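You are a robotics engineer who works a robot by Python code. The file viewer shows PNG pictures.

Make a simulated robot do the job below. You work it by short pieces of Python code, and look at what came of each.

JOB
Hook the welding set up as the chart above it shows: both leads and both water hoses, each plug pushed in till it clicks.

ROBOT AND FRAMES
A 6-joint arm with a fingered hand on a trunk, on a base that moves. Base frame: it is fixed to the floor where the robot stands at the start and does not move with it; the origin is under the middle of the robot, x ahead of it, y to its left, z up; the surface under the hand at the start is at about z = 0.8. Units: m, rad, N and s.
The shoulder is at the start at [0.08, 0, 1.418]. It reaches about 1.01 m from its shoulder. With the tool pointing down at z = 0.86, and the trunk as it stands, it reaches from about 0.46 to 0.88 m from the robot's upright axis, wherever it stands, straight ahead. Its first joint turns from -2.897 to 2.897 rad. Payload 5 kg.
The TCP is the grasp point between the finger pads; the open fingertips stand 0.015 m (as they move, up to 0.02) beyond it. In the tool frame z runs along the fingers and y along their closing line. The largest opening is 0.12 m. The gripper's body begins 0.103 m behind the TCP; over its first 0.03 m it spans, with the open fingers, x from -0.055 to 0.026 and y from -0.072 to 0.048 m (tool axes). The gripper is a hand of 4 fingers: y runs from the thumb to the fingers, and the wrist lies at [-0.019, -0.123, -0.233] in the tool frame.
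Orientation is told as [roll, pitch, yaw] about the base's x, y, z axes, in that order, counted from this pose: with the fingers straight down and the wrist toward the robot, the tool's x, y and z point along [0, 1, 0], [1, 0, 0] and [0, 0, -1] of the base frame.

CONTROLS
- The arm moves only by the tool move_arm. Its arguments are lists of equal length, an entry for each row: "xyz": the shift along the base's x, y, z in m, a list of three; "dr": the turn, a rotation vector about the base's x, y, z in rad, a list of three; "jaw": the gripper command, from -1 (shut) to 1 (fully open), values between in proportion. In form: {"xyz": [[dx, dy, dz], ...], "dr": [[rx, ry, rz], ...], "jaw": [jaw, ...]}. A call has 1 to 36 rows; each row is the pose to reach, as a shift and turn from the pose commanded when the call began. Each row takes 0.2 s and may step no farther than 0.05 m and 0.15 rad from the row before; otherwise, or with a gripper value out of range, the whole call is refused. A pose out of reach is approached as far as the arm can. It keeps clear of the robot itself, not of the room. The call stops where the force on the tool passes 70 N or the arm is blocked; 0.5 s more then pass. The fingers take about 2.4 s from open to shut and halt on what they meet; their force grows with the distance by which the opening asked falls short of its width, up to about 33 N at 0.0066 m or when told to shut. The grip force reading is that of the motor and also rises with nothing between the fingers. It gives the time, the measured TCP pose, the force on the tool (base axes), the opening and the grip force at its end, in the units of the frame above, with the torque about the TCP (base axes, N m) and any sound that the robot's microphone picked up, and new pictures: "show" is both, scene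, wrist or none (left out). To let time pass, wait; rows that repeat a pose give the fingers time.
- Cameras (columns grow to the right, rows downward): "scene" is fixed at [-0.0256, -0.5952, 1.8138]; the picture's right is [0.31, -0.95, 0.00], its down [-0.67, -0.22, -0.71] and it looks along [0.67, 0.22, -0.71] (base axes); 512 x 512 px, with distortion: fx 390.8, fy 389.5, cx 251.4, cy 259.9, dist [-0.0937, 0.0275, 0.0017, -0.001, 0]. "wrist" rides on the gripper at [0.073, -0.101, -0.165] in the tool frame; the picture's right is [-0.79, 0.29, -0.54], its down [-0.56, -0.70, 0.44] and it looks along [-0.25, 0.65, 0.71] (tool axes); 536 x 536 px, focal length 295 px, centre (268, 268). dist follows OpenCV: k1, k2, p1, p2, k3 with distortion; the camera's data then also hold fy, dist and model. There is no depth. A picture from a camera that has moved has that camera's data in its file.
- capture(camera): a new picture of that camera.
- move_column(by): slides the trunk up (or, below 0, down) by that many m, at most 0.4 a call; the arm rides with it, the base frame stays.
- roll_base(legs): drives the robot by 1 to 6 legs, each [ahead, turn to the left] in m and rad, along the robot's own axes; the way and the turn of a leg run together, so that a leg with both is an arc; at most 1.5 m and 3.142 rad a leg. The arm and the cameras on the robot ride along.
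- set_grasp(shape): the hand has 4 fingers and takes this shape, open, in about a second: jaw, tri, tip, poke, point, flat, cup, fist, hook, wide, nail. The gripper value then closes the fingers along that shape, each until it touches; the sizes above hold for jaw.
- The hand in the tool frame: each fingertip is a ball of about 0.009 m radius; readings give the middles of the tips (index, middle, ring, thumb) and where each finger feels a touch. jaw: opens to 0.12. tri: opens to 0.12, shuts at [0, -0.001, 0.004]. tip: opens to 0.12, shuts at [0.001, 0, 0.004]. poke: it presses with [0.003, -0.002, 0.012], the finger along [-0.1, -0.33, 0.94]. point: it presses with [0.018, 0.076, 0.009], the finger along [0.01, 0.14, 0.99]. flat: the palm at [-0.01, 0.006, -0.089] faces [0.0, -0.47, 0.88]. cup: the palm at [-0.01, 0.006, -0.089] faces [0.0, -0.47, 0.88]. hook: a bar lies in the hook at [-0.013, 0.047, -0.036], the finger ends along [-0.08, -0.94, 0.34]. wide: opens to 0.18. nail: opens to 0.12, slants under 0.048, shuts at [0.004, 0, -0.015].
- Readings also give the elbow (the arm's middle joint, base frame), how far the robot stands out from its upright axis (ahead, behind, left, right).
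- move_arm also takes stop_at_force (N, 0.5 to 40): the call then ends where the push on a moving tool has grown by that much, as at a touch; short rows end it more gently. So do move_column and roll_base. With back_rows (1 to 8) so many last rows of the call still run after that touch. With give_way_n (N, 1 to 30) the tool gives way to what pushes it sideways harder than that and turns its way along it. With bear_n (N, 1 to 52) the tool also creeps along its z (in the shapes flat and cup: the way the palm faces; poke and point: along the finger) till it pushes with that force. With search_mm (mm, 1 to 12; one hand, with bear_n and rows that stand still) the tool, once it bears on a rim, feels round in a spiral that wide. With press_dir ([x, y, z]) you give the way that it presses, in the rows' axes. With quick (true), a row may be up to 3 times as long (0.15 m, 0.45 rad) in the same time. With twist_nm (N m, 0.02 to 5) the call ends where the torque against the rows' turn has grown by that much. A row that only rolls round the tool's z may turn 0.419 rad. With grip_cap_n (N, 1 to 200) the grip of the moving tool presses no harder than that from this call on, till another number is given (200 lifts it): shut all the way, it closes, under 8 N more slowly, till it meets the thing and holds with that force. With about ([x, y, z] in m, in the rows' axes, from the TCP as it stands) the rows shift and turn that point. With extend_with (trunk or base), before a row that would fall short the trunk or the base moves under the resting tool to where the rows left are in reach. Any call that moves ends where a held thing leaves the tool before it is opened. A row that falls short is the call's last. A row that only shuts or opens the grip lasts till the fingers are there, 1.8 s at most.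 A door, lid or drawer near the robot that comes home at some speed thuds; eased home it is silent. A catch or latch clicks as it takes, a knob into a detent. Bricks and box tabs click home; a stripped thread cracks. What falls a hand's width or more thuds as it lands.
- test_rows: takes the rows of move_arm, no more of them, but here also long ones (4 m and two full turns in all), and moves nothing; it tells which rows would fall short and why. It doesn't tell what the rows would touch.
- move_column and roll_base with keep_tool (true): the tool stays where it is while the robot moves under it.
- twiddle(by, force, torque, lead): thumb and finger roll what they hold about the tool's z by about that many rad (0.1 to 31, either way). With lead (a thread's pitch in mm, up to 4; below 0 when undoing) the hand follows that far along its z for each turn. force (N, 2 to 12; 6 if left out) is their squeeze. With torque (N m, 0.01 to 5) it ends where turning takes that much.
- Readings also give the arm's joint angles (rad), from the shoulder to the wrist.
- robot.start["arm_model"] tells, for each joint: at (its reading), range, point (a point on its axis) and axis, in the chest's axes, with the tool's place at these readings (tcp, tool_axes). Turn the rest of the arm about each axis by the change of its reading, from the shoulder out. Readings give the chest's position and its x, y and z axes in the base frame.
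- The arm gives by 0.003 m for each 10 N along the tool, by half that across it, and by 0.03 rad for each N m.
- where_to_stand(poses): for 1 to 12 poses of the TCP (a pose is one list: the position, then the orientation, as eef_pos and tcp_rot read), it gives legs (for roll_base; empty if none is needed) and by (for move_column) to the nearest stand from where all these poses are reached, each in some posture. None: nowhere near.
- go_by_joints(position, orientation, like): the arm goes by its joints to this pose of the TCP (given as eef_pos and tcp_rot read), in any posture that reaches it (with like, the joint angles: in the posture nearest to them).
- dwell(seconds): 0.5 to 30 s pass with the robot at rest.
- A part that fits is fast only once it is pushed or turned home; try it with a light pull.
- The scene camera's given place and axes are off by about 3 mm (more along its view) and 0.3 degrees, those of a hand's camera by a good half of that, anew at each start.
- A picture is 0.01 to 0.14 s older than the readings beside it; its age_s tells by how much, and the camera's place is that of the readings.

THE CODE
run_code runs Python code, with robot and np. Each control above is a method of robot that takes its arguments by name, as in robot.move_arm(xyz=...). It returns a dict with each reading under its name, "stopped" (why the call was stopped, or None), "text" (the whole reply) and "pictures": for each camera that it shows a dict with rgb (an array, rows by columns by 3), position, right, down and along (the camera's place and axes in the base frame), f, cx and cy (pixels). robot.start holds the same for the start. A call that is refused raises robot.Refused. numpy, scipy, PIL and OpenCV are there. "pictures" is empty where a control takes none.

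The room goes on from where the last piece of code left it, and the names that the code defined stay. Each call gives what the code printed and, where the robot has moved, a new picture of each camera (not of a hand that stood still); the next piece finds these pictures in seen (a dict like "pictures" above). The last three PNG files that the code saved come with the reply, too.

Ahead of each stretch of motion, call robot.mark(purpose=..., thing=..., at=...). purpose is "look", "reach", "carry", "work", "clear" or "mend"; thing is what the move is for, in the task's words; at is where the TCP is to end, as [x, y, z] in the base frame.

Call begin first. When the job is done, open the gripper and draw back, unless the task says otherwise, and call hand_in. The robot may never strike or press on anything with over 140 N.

Request:
begin()

```text
The code runs in /workdir/runs/start0.
time: 0.0
eef_pos: [0.6664, -0.2572, 1.2221]
tcp_rot: [0.001, 0.001, 0.0]
force: [0.3, 0.0, 0.5]
torque: [-0.03, -0.03, -0.04]
finger_gap: 0.1198
grasp_force: 0.0
shape: jaw
fingertips: [[0.0079, 0.0675, 0.0037], [-0.0139, 0.0689, 0.0057], [-0.0358, 0.0692, 0.0001], [0.0002, -0.0687, 0.0018]]
joint angles: [0.538, 0.86, 0.0, 1.747, 0.347, -2.011, -0.291]
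elbow: [0.3674, -0.17, 1.1806]
trunk travel left (down, up): [-0.697, 0.143]
robot x, y, heading: [0.0019, 0.0003, 0.002]
stands out: [0.759, 0.296, 0.338, 0.338]
chest position: [0.0, 0.0004, 1.4182]
chest axes: [[1.0, 0.0, -0.0001], [0.0, 1.0, 0.0001], [0.0001, -0.0001, 1.0]]
at 0 s; pictures: scene, wrist
```

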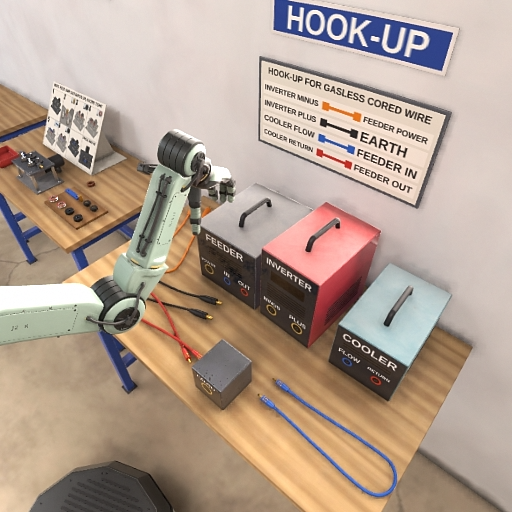

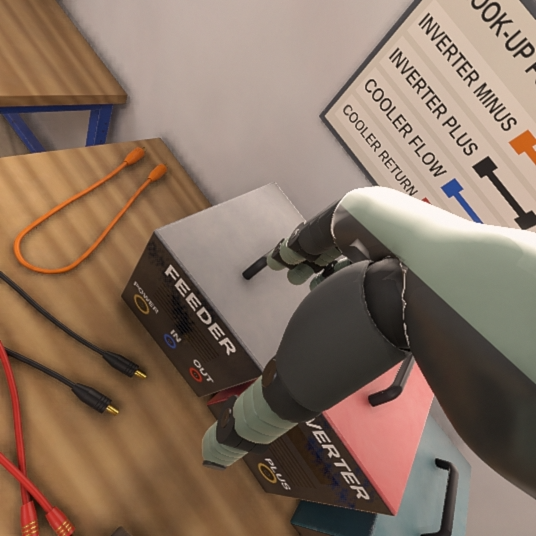

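```python
import cv2, json
from PIL import Image
s=robot.start
print({k:v for k,v in s.items() if k not in('pictures','text')})
for c,p in s['pictures'].items():
    print(c,{k:v for k,v in p.items() if k!='rgb'})
def save(rgb,name,box=None,sc=2):
    im=Image.fromarray(rgb)
    if box: im=im.crop(box)
    im=im.resize((int(im.width*sc),int(im.height*sc)),Image.BICUBIC); im.save(name)
save(s['pictures']['scene']['rgb'],'a.png',None,2.5)
save(s['pictures']['scene']['rgb'],'b.png',(120,180,440,440),4)
save(s['pictures']['wrist']['rgb'],'c.png',None,2.5)
```

```text
{'stopped': None, 'time': 0.0, 'eef_pos': [0.6664, -0.2572, 1.2221], 'tcp_rot': [0.001, 0.001, 0.0], 'force': [0.3, 0.0, 0.5], 'torque': [-0.03, -0.03, -0.04], 'finger_gap': 0.1198, 'grasp_force': 0.0, 'shape': 'jaw', 'fingertips': [[0.0079, 0.0675, 0.0037], [-0.0139, 0.0689, 0.0057], [-0.0358, 0.0692, 0.0001], [0.0002, -0.0687, 0.0018]], 'joint angles': [0.538, 0.86, 0.0, 1.747, 0.347, -2.011, -0.291], 'elbow': [0.3674, -0.17, 1.1806], 'trunk travel left (down, up)': [-0.697, 0.143], 'robot x, y, heading': [0.0019, 0.0003, 0.002], 'stands out': [0.759, 0.296, 0.338, 0.338], 'chest position': [0.0, 0.0004, 1.4182], 'chest axes': [[1.0, 0.0, -0.0001], [0.0, 1.0, 0.0001], [0.0001, -0.0001, 1.0]], 'arm_model': {'at': [0.53826, 0.86027, 0.0, 1.74795, 0.34732, -2.00975, -0.29217], 'range': [[-2.86234, 2.86234], [-1.15192, 2.16421], [0.0, 0.0], [0.03491, 2.56563], [-2.86234, 2.86234], [-2.00713, 2.00713], [-3.00197, 3.00197]], 'point': [[0.0798, 0.0002, 0.1051], [0.0798, 0.0002, 0.0001], [0.1593, -0.0473, -0.0796], [0.3665, -0.171, -0.236], [0.4426, -0.2164, -0.1621], [0.5435, -0.2766, 0.037], [0.5856, -0.2767, -0.0189]], 'axis': [[0.0001, -0.0001, -1.0], [-0.5126, -0.8586, 0.0], [0.0, 0.0, 0.0], [-0.5126, -0.8586, 0.0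], [0.4365, -0.2605, 0.8612], [-0.2303, -0.9576, -0.173], [0.6018, -0.0004, -0.7986]], 'slides': [False, False, False, False, False, False, False], 'tcp': [0.6664, -0.2573, -0.196], 'tool_axes': [[0.0003, 1.0, -0.0004], [1.0, -0.0003, 0.0], [0.0, -0.0004, -1.0]]}}
scene {'position': array([-0.0256, -0.5952,  1.8138]), 'right': array([ 0.3073, -0.9516,  0.    ]), 'down': array([-0.6741, -0.2177, -0.7058]), 'along': array([ 0.6717,  0.2169, -0.7084]), 'f': 390.8, 'cx': 251.4, 'cy': 259.9, 'fy': 389.5, 'dist': array([-0.0937,  0.0275,  0.0017, -0.001 ,  0.    ]), 'model': 'radial', 'age_s': 0.071}
wrist {'position': array([ 0.5656, -0.1842,  1.3857]), 'right': array([ 0.2902, -0.7886,  0.5422]), 'down': array([-0.6999, -0.5613, -0.4418]), 'along': array([ 0.6526, -0.2513, -0.7148]), 'f': 295.2, 'cx': 268.0, 'cy': 268.0, 'age_s': 0.034}
at 0 s; pictures: a.png, b.png, c.png
```

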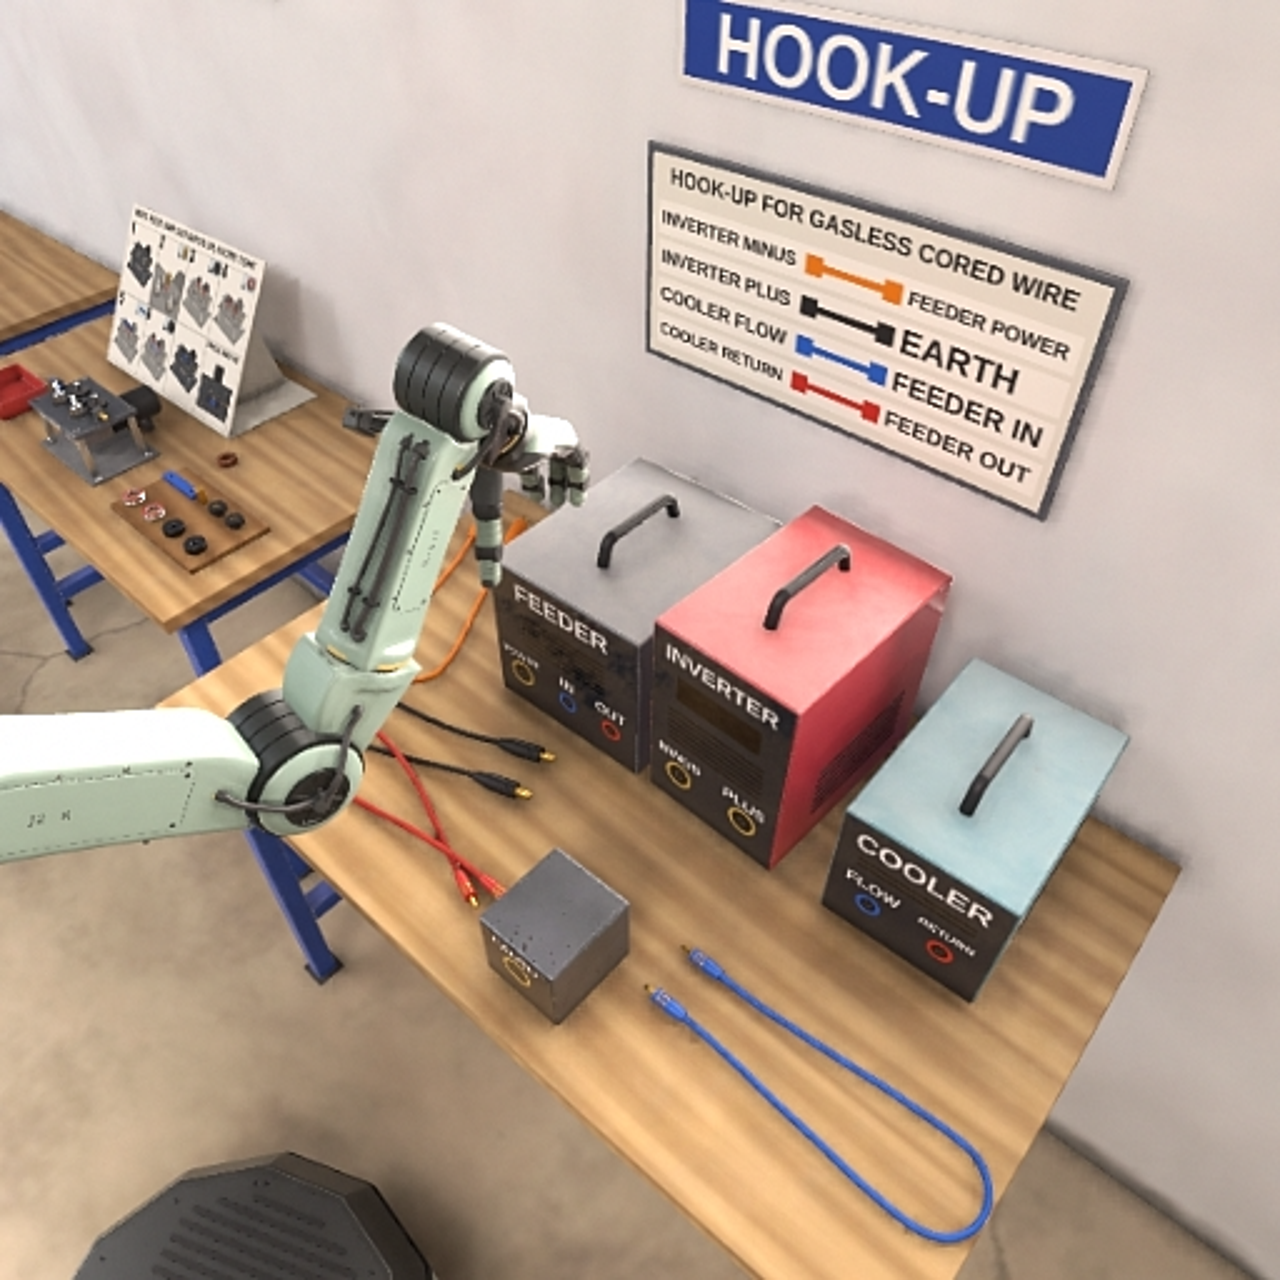

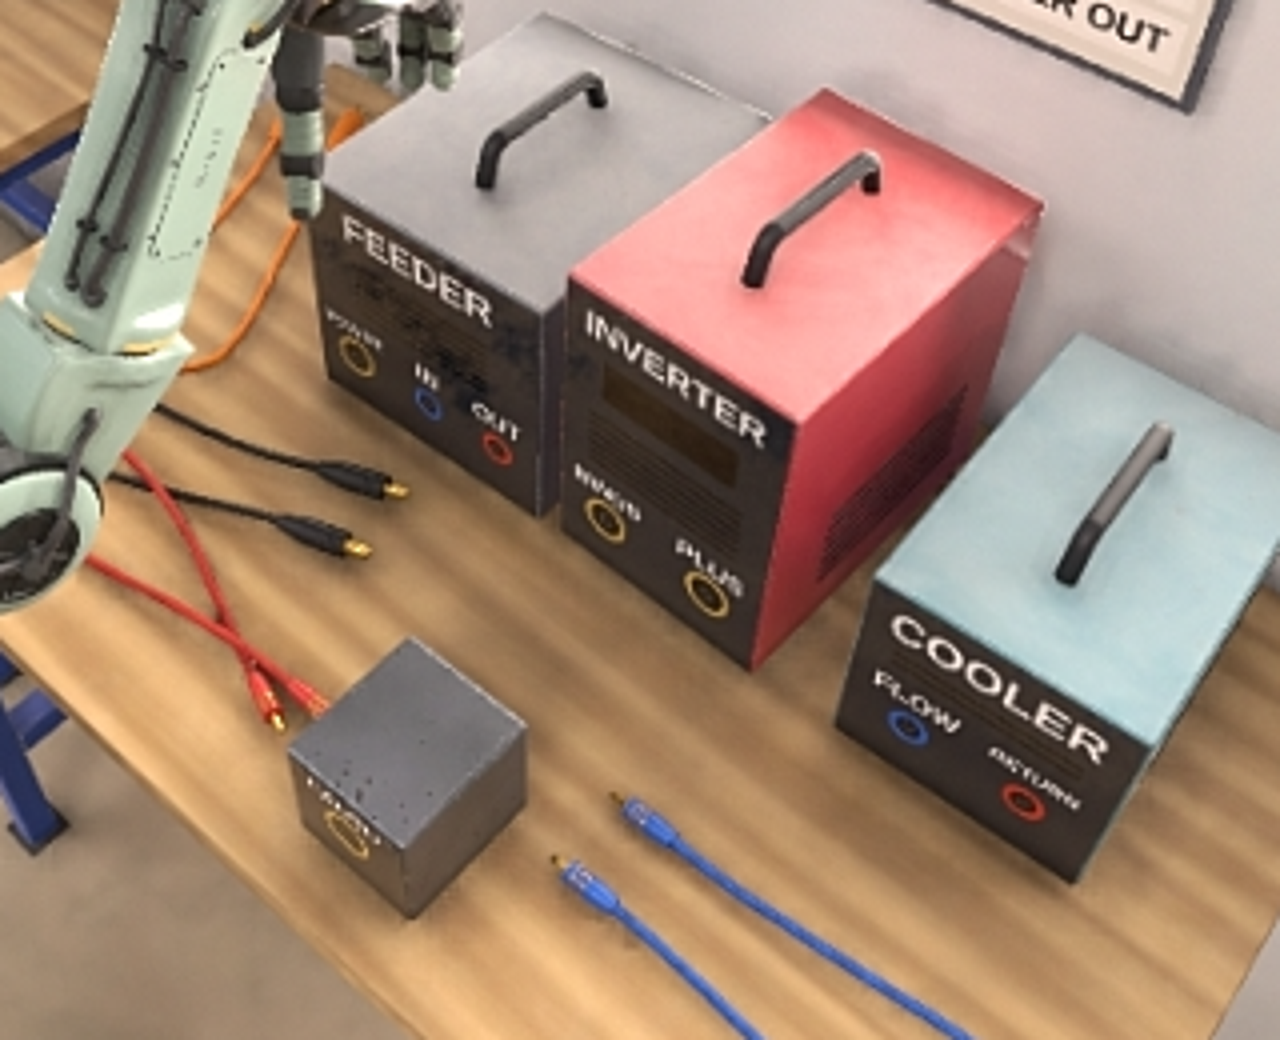

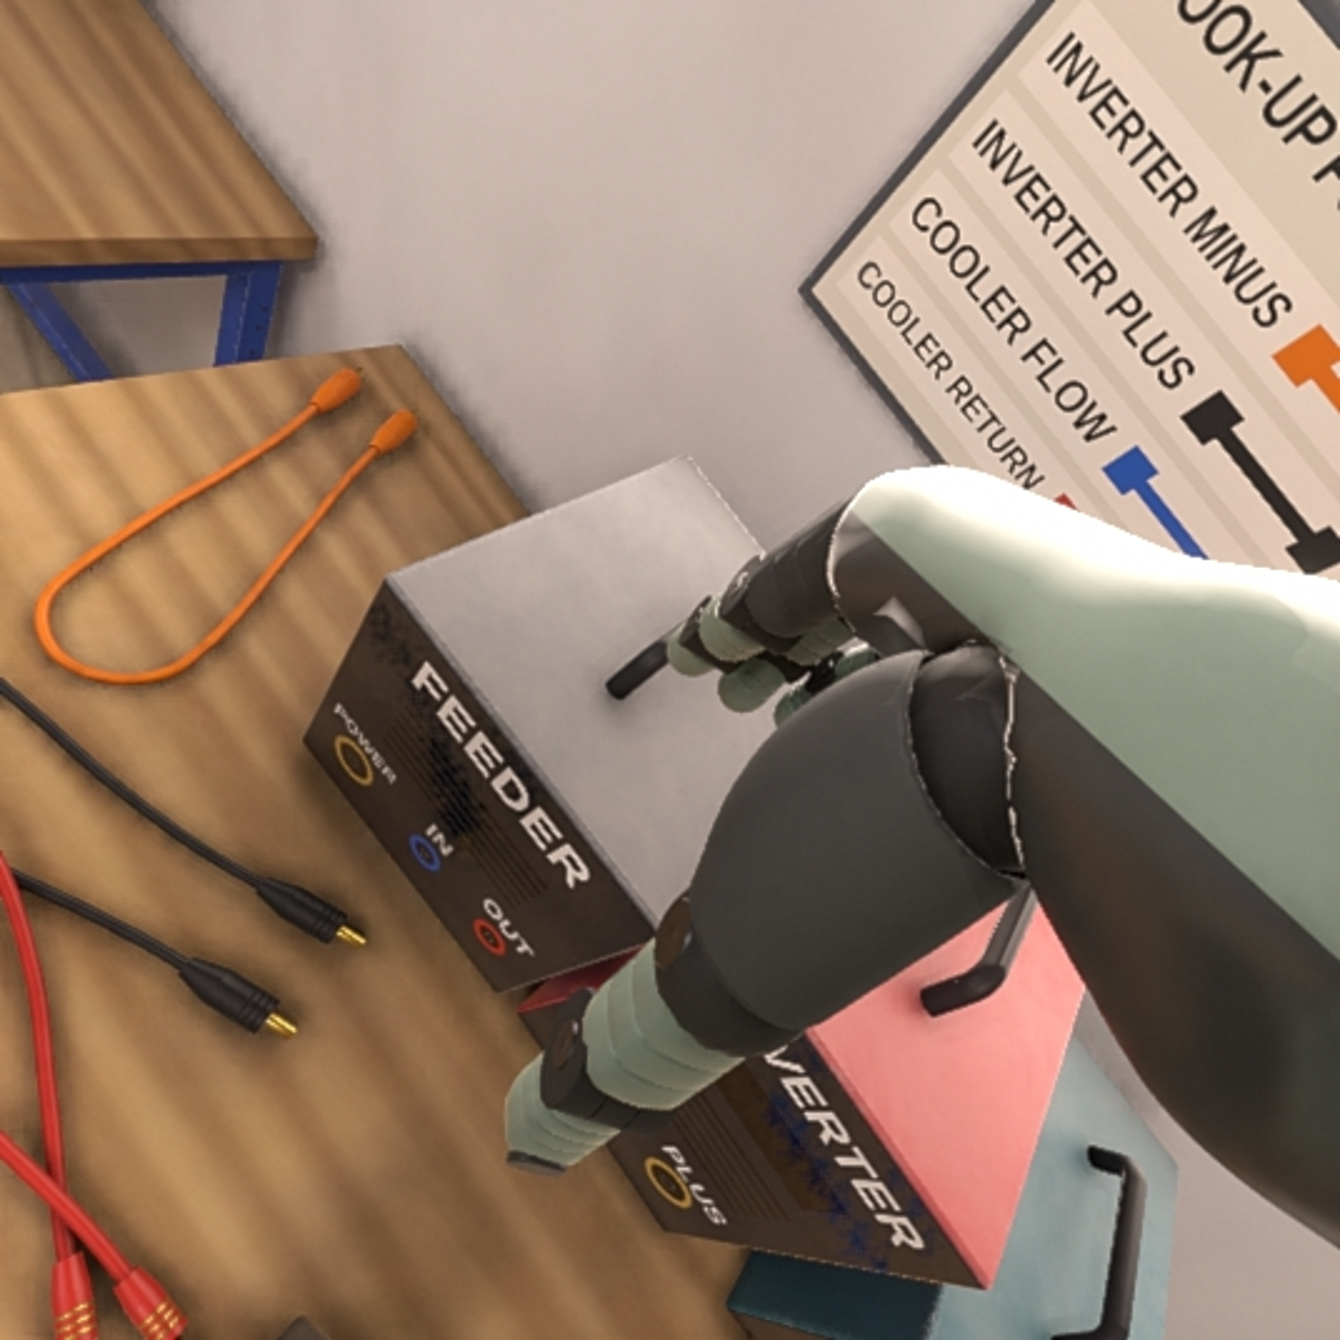

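```python
def ray(p,u,v):
    if 'dist' in p:
        K=np.array([[p['f'],0,p['cx']],[0,p['fy'],p['cy']],[0,0,1]])
        x,y=cv2.undistortPoints(np.array([[[u,v]]],float),K,np.array(p['dist']))[0,0]
    else:
        x,y=(u-p['cx'])/p['f'],(v-p['cy'])/p['f']
    d=x*np.array(p['right'])+y*np.array(p['down'])+np.array(p['along'])
    return np.array(p['position']),d/np.linalg.norm(d)
def proj(p,X):
    X=np.atleast_2d(np.array(X,float))-p['position']
    c=np.stack([X@p['right'],X@p['down'],X@p['along']],1)
    x,y=c[:,0]/c[:,2],c[:,1]/c[:,2]
    if 'dist' in p:
        k1,k2,p1,p2,k3=p['dist']; r2=x*x+y*y; f=1+k1*r2+k2*r2**2
        x,y=x*f+2*p1*x*y+p2*(r2+2*x*x), y*f+p1*(r2+2*y*y)+2*p2*x*y
        return np.stack([p['f']*x+p['cx'],p['fy']*y+p['cy']],1)
    return np.stack([p['f']*x+p['cx'],p['f']*y+p['cy']],1)
def onz(p,u,v,z):
    o,d=ray(p,u,v); return o+d*(z-o[2])/d[2]
def tri(obs):
    A=np.zeros((3,3));b=np.zeros(3);R=[]
    for p,u,v in obs:
        o,d=ray(p,u,v);M=np.eye(3)-np.outer(d,d);A+=M;b+=M@o;R.append((M,o))
    X=np.linalg.solve(A,b)
    return X,[round(float(np.linalg.norm(M@(X-o))),4) for M,o in R]
np.set_printoptions(precision=4,suppress=True,linewidth=160)
S0=s['pictures']['scene'];W0=s['pictures']['wrist']
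def sb(x,y): return (120+x/4-0.5,180+y/4-0.5)
def wc(x,y): return (x/2.5-0.5,y/2.5-0.5)
pts={'power':((358,356),(353,761)),'in':((428,404),(425,853)),'out':((497,449),(489,937)),'plus':((706,594),(668,1183)),
'blk1tip':((409,491),(366,940)),'blk2tip':((372,551),(296,1031)),'feedBL':((329,379),(304,740)),'feedBR':((540,517),(499,992)),
'invTR':((802,424),(988,1288)),'feedTback':((541,14),(688,456)),'coolBL':((836,724),(727,1306))}
for k,(a,b) in pts.items():
    print(k,*tri([(S0,*sb(*a)),(W0,*wc(*b))]))
```

```text
power [ 0.8034 -0.1742  0.8495] [0.0015, 0.0015]
in [ 0.7698 -0.2517  0.8512] [0.0003, 0.0003]
out [ 0.7402 -0.3216  0.8521] [0.0006, 0.0006]
plus [ 0.652  -0.5147  0.8552] [0.0005, 0.0005]
blk1tip [ 0.713  -0.2533  0.8041] [0.0009, 0.0009]
blk2tip [ 0.6462 -0.2458  0.8034] [0.0023, 0.0023]
feedBL [ 0.8256 -0.1325  0.7847] [0.0006, 0.0006]
feedBR [ 0.7264 -0.3624  0.7961] [0.0008, 0.0008]
invTR [ 0.6342 -0.5613  1.0826] [0.0002, 0.0002]
feedTback [ 1.0879 -0.2485  1.0347] [0.0033, 0.0033]
coolBL [ 0.6071 -0.6278  0.7984] [0.0015, 0.0015]
at 0 s; pictures: none, as the robot has not moved
```

```python
def topdown(p,z,x0,x1,y0,y1,res=0.001,grid=0.1):
    xs=np.arange(x1,x0,-res);ys=np.arange(y1,y0,-res)
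    X,Y=np.meshgrid(xs,ys,indexing='ij')
    P=np.stack([X.ravel(),Y.ravel(),np.full(X.size,z)],1)
    uv=proj(p,P); front=((P-p['position'])@p['along'])>0.01
    uv[~front]=-10
    m=uv.reshape(X.shape+(2,)).astype(np.float32)
    im=cv2.remap(p['rgb'],m[...,0],m[...,1],cv2.INTER_CUBIC)
    im=np.ascontiguousarray(im)
    for x in np.arange(np.ceil(x0/grid)*grid,x1,grid):
        r=int(round((x1-x)/res));cv2.line(im,(0,r),(im.shape[1],r),(0,255,255),1) if False else None
        cv2.putText(im,'%.2f'%x,(2,r),0,0.45,(255,255,0),1)
        for y in np.arange(np.ceil(y0/grid)*grid,y1,grid):
            c=int(round((y1-y)/res));cv2.drawMarker(im,(c,r),(0,255,255),cv2.MARKER_CROSS,7,1)
    for y in np.arange(np.ceil(y0/grid)*grid,y1,grid):
        c=int(round((y1-y)/res));cv2.putText(im,'%.2f'%y,(c-15,12),0,0.45,(255,255,0),1)
    return im
Image.fromarray(topdown(S0,0.805,0.0,1.3,-1.2,0.4,0.00125)).save('a.png')
Image.fromarray(topdown(W0,0.805,0.4,1.4,-0.7,0.4,0.001)).save('b.png')
```

```text
at 0 s; pictures: a.png, b.png
```

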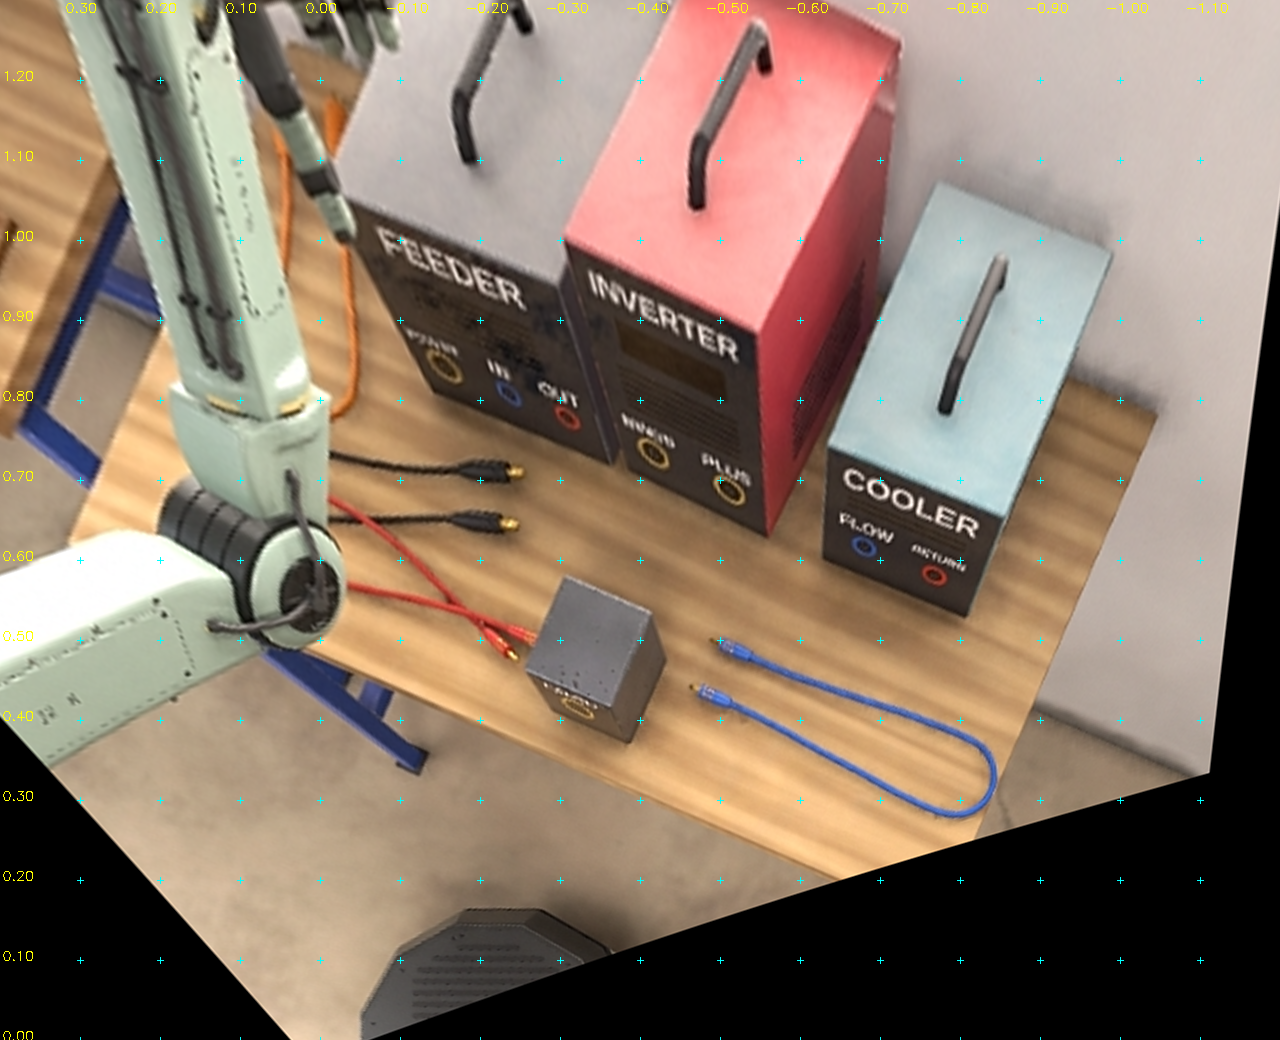

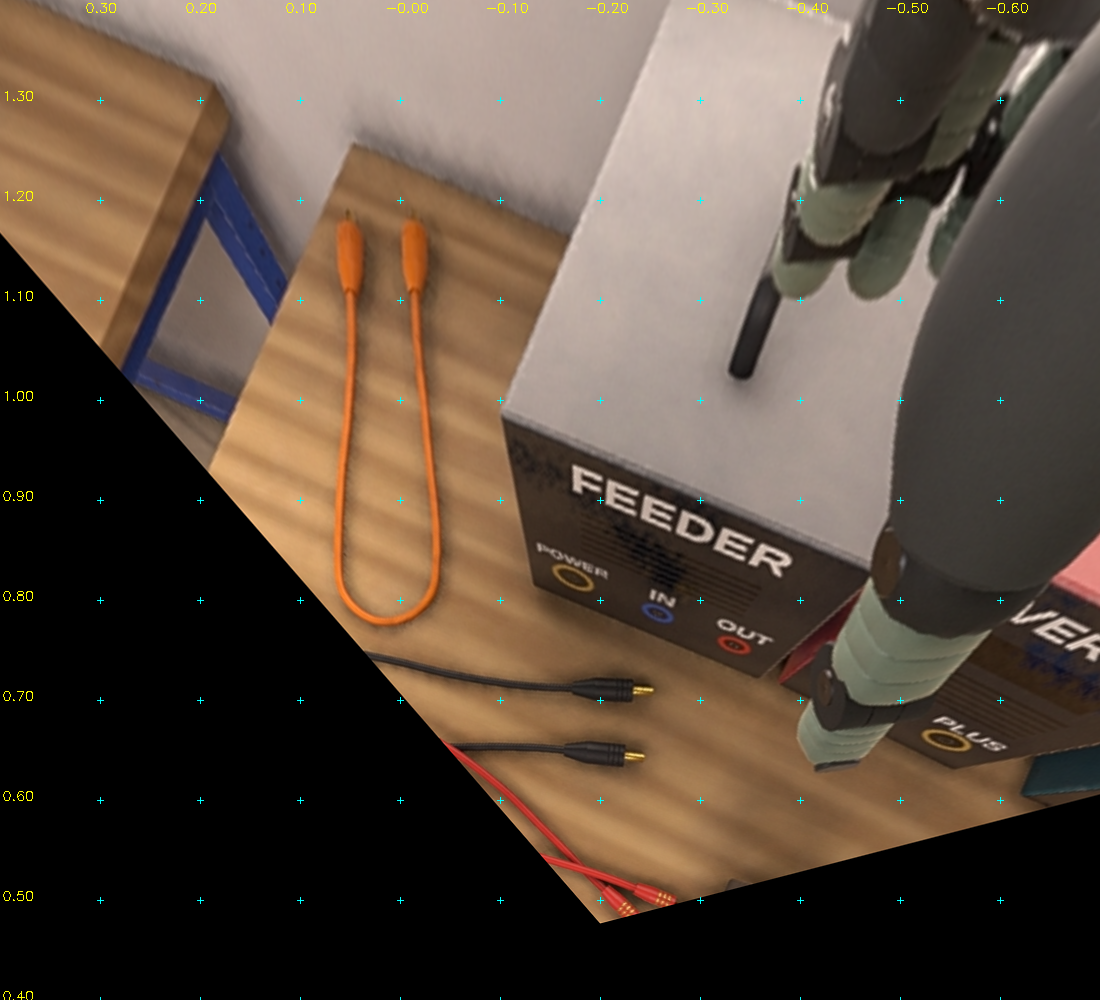

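```python
from scipy.spatial.transform import Rotation as Rot
from scipy.optimize import least_squares
AM=s['arm_model']
q0=np.array(AM['at']);JP=np.array(AM['point']);JA=np.array(AM['axis']);JR=np.array(AM['range'])
R0=np.array([[0,1,0],[1,0,0],[0,0,-1.]]).T
def rv(v): return Rot.from_rotvec(v).as_matrix()
def fk(q,chest=(0,0,1.4182),head=0.0):
    R=np.eye(3);t=np.zeros(3);pts=[]
    for i in range(7):
        pts.append(R@JP[i]+t)
        if i==2: continue
        a=JA[i]/np.linalg.norm(JA[i]);Ri=rv(a*(q[i]-q0[i]))
        t=R@(JP[i]-Ri@JP[i])+t;R=R@Ri
    H=rv([0,0,head]);c=np.array(chest)
    return H@(R@np.array(AM['tcp'])+t)+c,H@R@np.array(AM['tool_axes']).T,[H@p+c for p in pts]
idx=[0,1,3,4,5,6]
def ik(p,R,qi,chest=(0,0,1.4182),head=0.0):
    def f(x):
        q=np.zeros(7);q[idx]=x;P,Q,_=fk(q,chest,head)
        return np.r_[P-p,0.3*Rot.from_matrix(Q@R.T).as_rotvec()]
    lo,hi=JR[idx,0],JR[idx,1]
    r=least_squares(f,np.clip(np.array(qi)[idx],lo+1e-3,hi-1e-3),bounds=(lo,hi))
    q=np.zeros(7);q[idx]=r.x
    return q,np.linalg.norm(r.fun)
def Rof(rpy): return Rot.from_euler('xyz',rpy).as_matrix()@R0
def rpyof(R): return Rot.from_matrix(R@R0.T).as_euler('xyz')
D=np.radians
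def grip_R(pin_deg,theta,opt='A',roll=0):
    d=np.array([np.cos(D(pin_deg)),np.sin(D(pin_deg)),0]);dn=np.array([0,0,-1.])
    z=dn*np.cos(D(theta))+d*np.sin(D(theta))
    x=(d*np.cos(D(theta))-dn*np.sin(D(theta)))*(1 if opt=='A' else -1)
    y=np.cross(z,x)
    return rv(d*D(roll))@np.stack([x,y,z],1)
YB=-24.0
U=np.array([np.cos(D(YB)),np.sin(D(YB)),0]);V=np.array([-U[1],U[0],0]);Z=np.array([0,0,1.])
def B(u,v,z): return u*U+v*V+z*Z
def uv(p): return np.array([p@U,p@V,p[2]])
def sols(p,R,chest=(0,0,1.4182),head=0.0):
    out=[]
    for a in(-2,-0.7,0.7,2):
      for b in(-1,1):
        for c in(-2,0,2):
            q,e=ik(p,R,[-np.arctan2(p[1]-chest[1],p[0]-chest[0])+head,1.0,0,1.0,a,b,c],chest,head)
            if e<2e-3 and not any(np.abs(q-o).max()<0.05 for o in out): out.append(q)
    return out
T={'redA':(np.array([0.505,-0.255,0.81]),grip_R(-110,28)),'redB':(np.array([0.49,-0.225,0.81]),grip_R(-135,28)),
'blk2':(np.array([0.645,-0.195,0.81]),grip_R(-90,28)),'blk1':(np.array([0.711,-0.205,0.81]),grip_R(-90,28)),
'blue':(np.array([0.487,-0.52,0.81]),grip_R(70,28)),
'out':(B(0.78,0.007,0.852),grip_R(-24,28)),'power':(B(0.77,0.168,0.852),grip_R(-24,28)),'ret':(B(0.78,-0.47,0.852),grip_R(-24,28)),'earth':(B(0.44,-0.15,0.852),grip_R(-24,28)),
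'redA_B':(np.array([0.505,-0.255,0.81]),grip_R(-110,35,'B')),'out_B':(B(0.78,0.007,0.852),grip_R(-24,35,'B')),'earth_B':(B(0.44,-0.15,0.852),grip_R(-24,35,'B'))}
for k,(p,R) in T.items():
    for h in(1.4182,1.55):
        print(k,h,[list(np.round(q[idx],2)) for q in sols(p,R,(0,0,h))])
```

```text
redA 1.4182 [[np.float64(0.3), np.float64(0.7), np.float64(0.6), np.float64(-0.39), np.float64(-2.0), np.float64(-2.96)], [np.float64(0.3), np.float64(0.7), np.float64(0.6), np.float64(2.76), np.float64(2.0), np.float64(0.19)]]
redA 1.55 []
redB 1.4182 [[np.float64(0.36), np.float64(0.86), np.float64(0.29), np.float64(-0.1), np.float64(-1.93), np.float64(-2.55)]]
redB 1.55 []
blk2 1.4182 []
blk2 1.55 []
blk1 1.4182 []
blk1 1.55 []
blue 1.4182 []
blue 1.55 []
out 1.4182 [[np.float64(0.25), np.float64(0.56), np.float64(0.99), np.float64(-0.75), np.float64(-1.28), np.float64(2.03)], [np.float64(0.25), np.float64(0.56), np.float64(0.99), np.float64(2.39), np.float64(1.28), np.float64(-1.12)]]
out 1.55 []
power 1.4182 [[np.float64(-0.01), np.float64(0.71), np.float64(0.71), np.float64(-0.8), np.float64(-1.38), np.float64(2.3)], [np.float64(-0.01), np.float64(0.71), np.float64(0.71), np.float64(2.34), np.float64(1.38), np.float64(-0.84)]]
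power 1.55 []
ret 1.4182 []
ret 1.55 []
earth 1.4182 [[np.float64(0.66), np.float64(-0.32), np.float64(2.09), np.float64(-0.56), np.float64(-1.2), np.float64(1.55)], [np.float64(0.66), np.float64(-0.32), np.float64(2.09), np.float64(2.58), np.float64(1.2), np.float64(-1.6)]]
earth 1.55 [[np.float64(0.66), np.float64(-0.29), np.float64(1.68), np.float64(-0.69), np.float64(-0.89), np.float64(1.8)], [np.float64(0.66), np.float64(-0.29), np.float64(1.68), np.float64(2.45), np.float64(0.89), np.float64(-1.34)]]
redA_B 1.4182 [[np.float64(0.29), np.float64(-0.04), np.float64(1.73), np.float64(-0.6), np.float64(-1.06), np.float64(-0.02)]]
redA_B 1.55 [[np.float64(0.29), np.float64(0.03), np.float64(1.26), np.float64(-0.81), np.float64(-0.75), np.float64(0.31)], [np.float64(0.29), np.float64(0.03), np.float64(1.26), np.float64(2.33), np.float64(0.75), np.float64(-2.83)]]
out_B 1.4182 [[np.float64(0.67), np.float64(0.63), np.float64(0.89), np.float64(0.83), np.float64(-1.23), np.float64(-2.2)], [np.float64(0.67), np.float64(0.63), np.float64(0.89), np.float64(-2.31), np.float64(1.23), np.float64(0.94)]]
out_B 1.55 []
earth_B 1.4182 [[np.float64(1.3), np.float64(0.04), np.float64(1.76), np.float64(0.89), np.float64(-1.9), np.float64(-2.4)], [np.float64(1.31), np.float64(0.04), np.float64(1.76), np.float64(-2.25), np.float64(1.9), np.float64(0.74)]]
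earth_B 1.55 [[np.float64(1.3), np.float64(0.06), np.float64(1.35), np.float64(0.83), np.float64(-1.64), np.float64(-2.71)], [np.float64(1.31), np.float64(0.06), np.float64(1.35), np.float64(-2.31), np.float64(1.64), np.float64(0.43)]]
at 0 s; pictures: none, as the robot has not moved
```

```python
robot.mark(purpose="reach",thing="red water hose plug",at=[0.505,-0.255,0.81])
r=robot.set_grasp(shape='tip');print(r['text'])
```

```text
time: 0.9
eef_pos: [0.6662, -0.2572, 1.2222]
tcp_rot: [0.001, 0.001, 0.0]
force: [0.2, -0.4, -0.5]
torque: [0.02, 0.04, 0.01]
finger_gap: 0.116
grasp_force: 0.1
shape: tip
fingertips: [[0.0001, 0.064, 0.0055], [-0.0119, -0.0033, -0.0494], [-0.0329, -0.0082, -0.0627], [0.0002, -0.0702, 0.001]]
joint angles: [0.538, 0.86, 0.0, 1.749, 0.347, -2.011, -0.291]
elbow: [0.3674, -0.17, 1.1806]
trunk travel left (down, up): [-0.697, 0.143]
robot x, y, heading: [0.0019, 0.0003, 0.002]
stands out: [0.743, 0.296, 0.338, 0.338]
chest position: [-0.0002, 0.0004, 1.4182]
chest axes: [[1.0, 0.0, 0.0], [0.0, 1.0, 0.0001], [0.0, -0.0001, 1.0]]
at 1 s; pictures: scene, wrist
```

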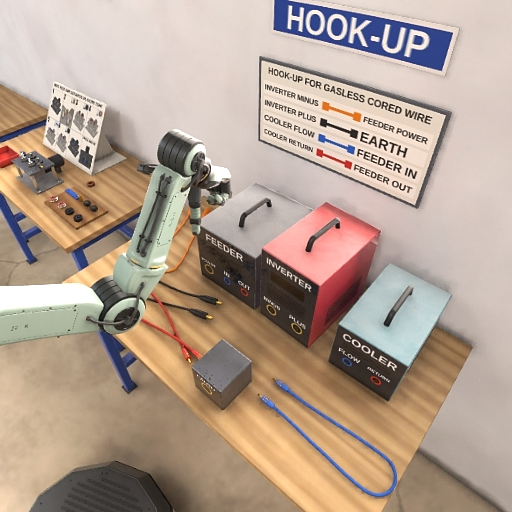

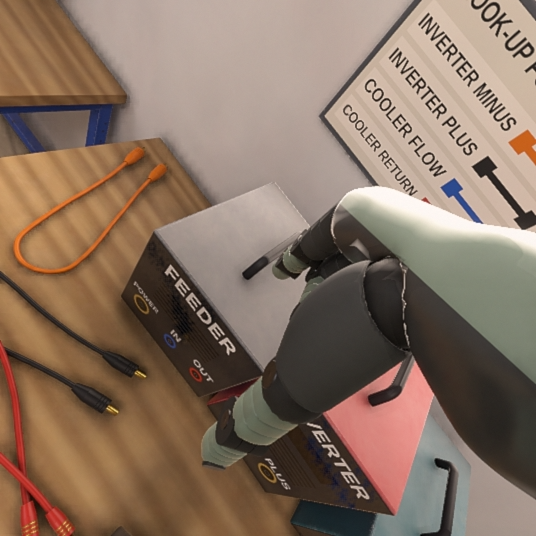

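```python
S1=seen['scene']
Image.fromarray(topdown(S1,0.0,-0.5,1.5,-1.0,1.5,0.002,0.2)).save('a.png')
print('leg foot',uv(onz(S1,128,388,0.0)), 'neighbour leg',uv(onz(S1,31,261,0.0)))
for nm,px in {'FL corner':(63,283),'front edge a':(133,354),'front edge b':(298,500),'back right':(472,346),'nb corner':(69,249),'earth BR':sb(412,918),'earth backR':sb(526,803),'cool BL':sb(836,724),'cool BR':sb(1075,884),'inv BR':sb(752,670),'inv BL':sb(562,535)}.items():
    print(nm,uv(onz(S1,*px,0.797)))
def feas(p,R,chest,head):
    d=p-np.array(chest);best=None
    for a,c in((-0.7,2.0),(0.3,0.0),(-0.3,2.8),(0.8,-2)):
        q,e=ik(p,R,[((head-np.arctan2(d[1],d[0]))+np.pi)%(2*np.pi)-np.pi,0.7,0,1.0,a,-1.3,c],chest,head)
        if e<1e-3 and q[5]<0:
            m=np.minimum(q-JR[:,0],JR[:,1]-q)[idx].min()
            if best is None or m>best[0]: best=(m,q)
    return best
th=33
T={'redA':(np.array([0.505,-0.255,0.81]),grip_R(-110,th)),'redB':(np.array([0.49,-0.225,0.81]),grip_R(-135,th)),
'blk2':(np.array([0.645,-0.195,0.81]),grip_R(-90,th)),'blk1':(np.array([0.711,-0.205,0.81]),grip_R(-90,th)),
'or1':(np.array([1.135,-0.015,0.81]),grip_R(0,th)),'or2':(np.array([1.135,0.05,0.81]),grip_R(0,th)),
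'blue':(np.array([0.487,-0.52,0.81]),grip_R(70,th)),
'out':(B(0.78,0.007,0.852),grip_R(-24,th)),'power':(B(0.77,0.168,0.852),grip_R(-24,th)),'minus':(B(0.77,-0.105,0.852),grip_R(-24,th)),'plus':(B(0.77,-0.205,0.852),grip_R(-24,th)),'ret':(B(0.78,-0.47,0.852),grip_R(-24,th)),'earth':(B(0.42,-0.15,0.852),grip_R(-24,th))}
for (ub,vb) in((0.09,0.45),(0.11,0.55),(0.06,0.3),(0,0)):
  for h in (1.2,1.32):
    c=B(ub,vb,h);print('stand',ub,vb,h)
    o=''
    for k,(p,R) in T.items():
        b=feas(p,R,c,D(-24-101));o+=' %s:%s'%(k,'-' if b is None else '%.2f'%b[0])
    print(o)
```

```text
leg foot [0.4776 0.5065 0.    ] neighbour leg [0.5694 1.7488 0.    ]
FL corner [0.4426 0.5414 0.797 ]
front edge a [0.4402 0.1199 0.797 ]
front edge b [ 0.458  -0.4855  0.797 ]
back right [ 1.149  -0.6375  0.797 ]
nb corner [0.5484 0.6858 0.797 ]
earth BR [ 0.4996 -0.1982  0.797 ]
earth backR [ 0.6139 -0.1983  0.797 ]
cool BL [ 0.8125 -0.3265  0.797 ]
cool BR [ 0.8174 -0.5226  0.797 ]
inv BR [ 0.8089 -0.2523  0.797 ]
inv BL [ 0.8095 -0.0616  0.797 ]
stand 0.09 0.45 1.2
 redA:- redB:- blk2:- blk1:0.17 or1:- or2:- blue:- out:0.70 power:0.49 minus:0.85 plus:0.62 ret:- earth:0.50
stand 0.09 0.45 1.32
 redA:0.14 redB:- blk2:0.24 blk1:- or1:- or2:- blue:- out:0.97 power:0.74 minus:0.81 plus:- ret:- earth:0.77
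stand 0.11 0.55 1.2
 redA:0.06 redB:- blk2:0.12 blk1:0.27 or1:- or2:- blue:- out:0.81 power:0.57 minus:0.77 plus:- ret:- earth:0.61
stand 0.11 0.55 1.32
 redA:- redB:- blk2:0.37 blk1:- or1:- or2:- blue:- out:0.91 power:0.84 minus:- plus:- ret:- earth:0.91
stand 0.06 0.3 1.2
 redA:- redB:- blk2:- blk1:- or1:- or2:- blue:- out:0.57 power:0.40 minus:0.68 plus:0.83 ret:- earth:0.25
stand 0.06 0.3 1.32
 redA:- redB:0.02 blk2:- blk1:- or1:- or2:- blue:- out:0.81 power:0.63 minus:0.95 plus:0.80 ret:- earth:0.47
stand 0 0 1.2
 redA:- redB:- blk2:- blk1:- or1:- or2:- blue:0.49 out:0.48 power:- minus:0.50 plus:0.58 ret:0.72 earth:0.11
stand 0 0 1.32
 redA:- redB:- blk2:- blk1:- or1:- or2:- blue:0.59 out:0.51 power:- minus:0.73 plus:0.82 ret:- earth:0.36
at 1 s; pictures: a.png
```

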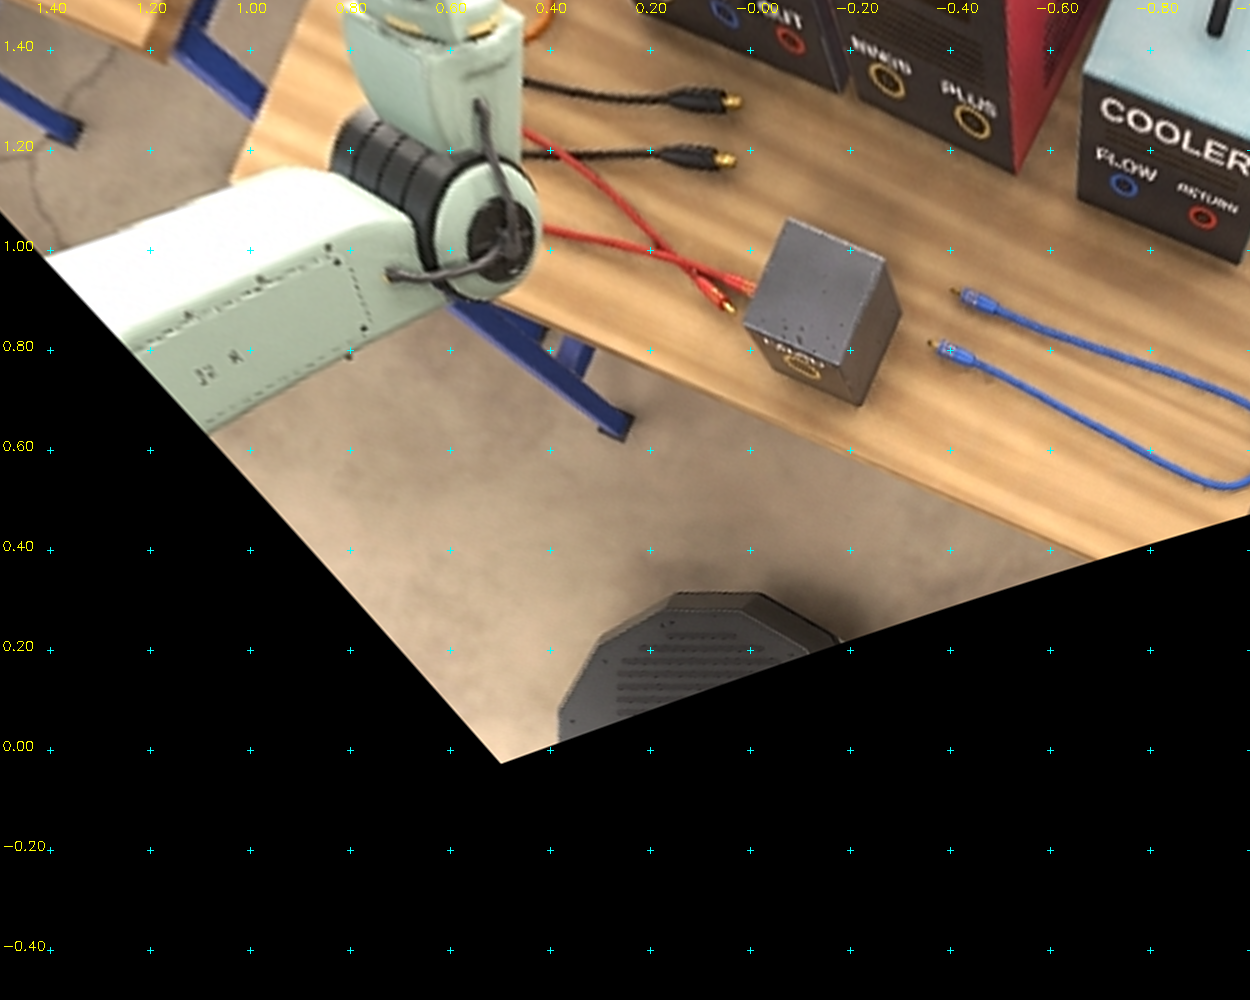

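```python
import time
t0=time.time()
def feas1(p,R,chest,head):
    d=p-np.array(chest)
    q,e=ik(p,R,[((head-np.arctan2(d[1],d[0]))+np.pi)%(2*np.pi)-np.pi,0.7,0,1.0,-0.6,-1.3,2.2],chest,head)
    if e<1e-3 and q[5]<0: return np.minimum(q-JR[:,0],JR[:,1]-q)[idx].min(),q
th=36
T={'redA':(np.array([0.505,-0.255,0.81]),grip_R(-110,th)),'redB':(np.array([0.49,-0.225,0.81]),grip_R(-125,th)),
'blk2':(np.array([0.645,-0.195,0.81]),grip_R(-90,th)),'blk1':(np.array([0.711,-0.205,0.81]),grip_R(-85,th)),
'or1':(np.array([1.135,-0.015,0.81]),grip_R(0,th)),'or2':(np.array([1.135,0.05,0.81]),grip_R(0,th)),
'out':(B(0.78,0.007,0.852),grip_R(-24,th)),'power':(B(0.72,0.168,0.852),grip_R(-24,th)),'minus':(B(0.77,-0.105,0.852),grip_R(-24,th)),'plus':(B(0.77,-0.205,0.852),grip_R(-24,th)),'earth':(B(0.42,-0.15,0.852),grip_R(-24,th))}
for (ub,vb,hd) in((0.09,0.5,-30),(0.09,0.5,-60),(0.1,0.55,-45),(0.1,0.45,-45),(0.09,0.4,79)):
  for h in (1.15,1.25,1.33):
    c=B(ub,vb,h);o='%s %s %s %s '%(ub,vb,hd,h)
    for k,(p,R) in T.items():
        b=feas1(p,R,c,D(-24+hd));o+=' %s:%s'%(k,'-' if b is None else '%.2f'%b[0])
    print(o)
print(time.time()-t0)
```

```text
0.09 0.5 -30 1.15  redA:- redB:- blk2:- blk1:0.06 or1:0.81 or2:0.84 out:0.62 power:0.36 minus:0.79 plus:0.75 earth:0.46
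0.09 0.5 -30 1.25  redA:0.08 redB:- blk2:0.13 blk1:0.21 or1:0.46 or2:0.71 out:0.85 power:0.61 minus:1.01 plus:0.46 earth:0.70
0.09 0.5 -30 1.33  redA:0.23 redB:0.08 blk2:0.27 blk1:0.37 or1:- or2:- out:1.05 power:0.79 minus:0.88 plus:- earth:0.90
0.09 0.5 -60 1.15  redA:- redB:- blk2:- blk1:0.05 or1:0.44 or2:0.68 out:0.62 power:0.36 minus:0.79 plus:0.77 earth:0.44
0.09 0.5 -60 1.25  redA:0.04 redB:- blk2:0.11 blk1:0.21 or1:- or2:- out:0.85 power:0.60 minus:1.01 plus:0.50 earth:0.69
0.09 0.5 -60 1.33  redA:0.20 redB:0.06 blk2:0.26 blk1:0.31 or1:- or2:- out:1.04 power:0.80 minus:0.87 plus:- earth:0.90
0.1 0.55 -45 1.15  redA:- redB:- blk2:0.04 blk1:0.11 or1:0.79 or2:0.86 out:0.67 power:0.40 minus:0.86 plus:0.37 earth:0.51
0.1 0.55 -45 1.25  redA:0.14 redB:- blk2:0.18 blk1:0.27 or1:0.43 or2:0.72 out:0.90 power:0.65 minus:0.93 plus:- earth:0.74
0.1 0.55 -45 1.33  redA:0.30 redB:0.11 blk2:0.33 blk1:0.42 or1:- or2:- out:1.10 power:0.84 minus:0.68 plus:- earth:0.93
0.1 0.45 -45 1.15  redA:- redB:- blk2:- blk1:- or1:0.72 or2:0.84 out:0.54 power:0.30 minus:0.68 plus:0.86 earth:0.37
0.1 0.45 -45 1.25  redA:- redB:- blk2:0.02 blk1:0.11 or1:- or2:0.54 out:0.77 power:0.54 minus:0.90 plus:0.93 earth:0.62
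0.1 0.45 -45 1.33  redA:0.10 redB:- blk2:0.16 blk1:0.26 or1:- or2:- out:0.96 power:0.74 minus:1.11 plus:0.68 earth:0.77
0.09 0.4 79 1.15  redA:0.00 redB:- blk2:0.06 blk1:0.17 or1:- or2:0.44 out:0.74 power:0.44 minus:0.75 plus:- earth:0.22
0.09 0.4 79 1.25  redA:0.17 redB:0.04 blk2:0.22 blk1:0.35 or1:- or2:- out:0.90 power:0.67 minus:0.72 plus:- earth:0.22
0.09 0.4 79 1.33  redA:0.10 redB:- blk2:0.35 blk1:- or1:- or2:- out:0.90 power:0.87 minus:0.17 plus:- earth:0.22
6.524371147155762
at 1 s; pictures: none, as the robot has not moved
```

```python
robot.mark(purpose="reach",thing="red water hose plug",at=[0.505,-0.255,0.81])
r=robot.roll_base(legs=[[0,float(D(58.3))],[0.505,0]]);print(r['text'])
S2=r['pictures']['scene']
S2=robot.capture(camera='scene')['pictures']['scene']
Image.fromarray(topdown(S2,0.803,0.3,1.3,-0.6,0.4,0.0009)).save('a.png')
```

```text
time: 7.0
eef_pos: [0.8613, 0.8438, 1.2213]
tcp_rot: [0.0, 0.004, 0.989]
force: [-0.2, 0.3, 0.9]
torque: [-0.02, 0.05, 0.0]
finger_gap: 0.116
grasp_force: 0.1
shape: tip
fingertips: [[0.0001, 0.064, 0.0055], [-0.0116, -0.0037, -0.0558], [-0.033, -0.008, -0.0641], [0.0002, -0.0702, 0.001]]
joint angles: [0.538, 0.86, 0.0, 1.747, 0.347, -2.011, -0.291]
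elbow: [0.6235, 0.6353, 1.1821]
trunk travel left (down, up): [-0.697, 0.143]
robot x, y, heading: [0.2807, 0.4256, 0.991]
stands out: [0.744, 0.296, 0.338, 0.338]
chest position: [0.2803, 0.4277, 1.4183]
chest axes: [[0.5488, 0.8359, -0.0014], [-0.8359, 0.5488, 0.0001], [0.0009, 0.0011, 1.0]]
at 7 s; pictures: scene, wrist, a.png
```

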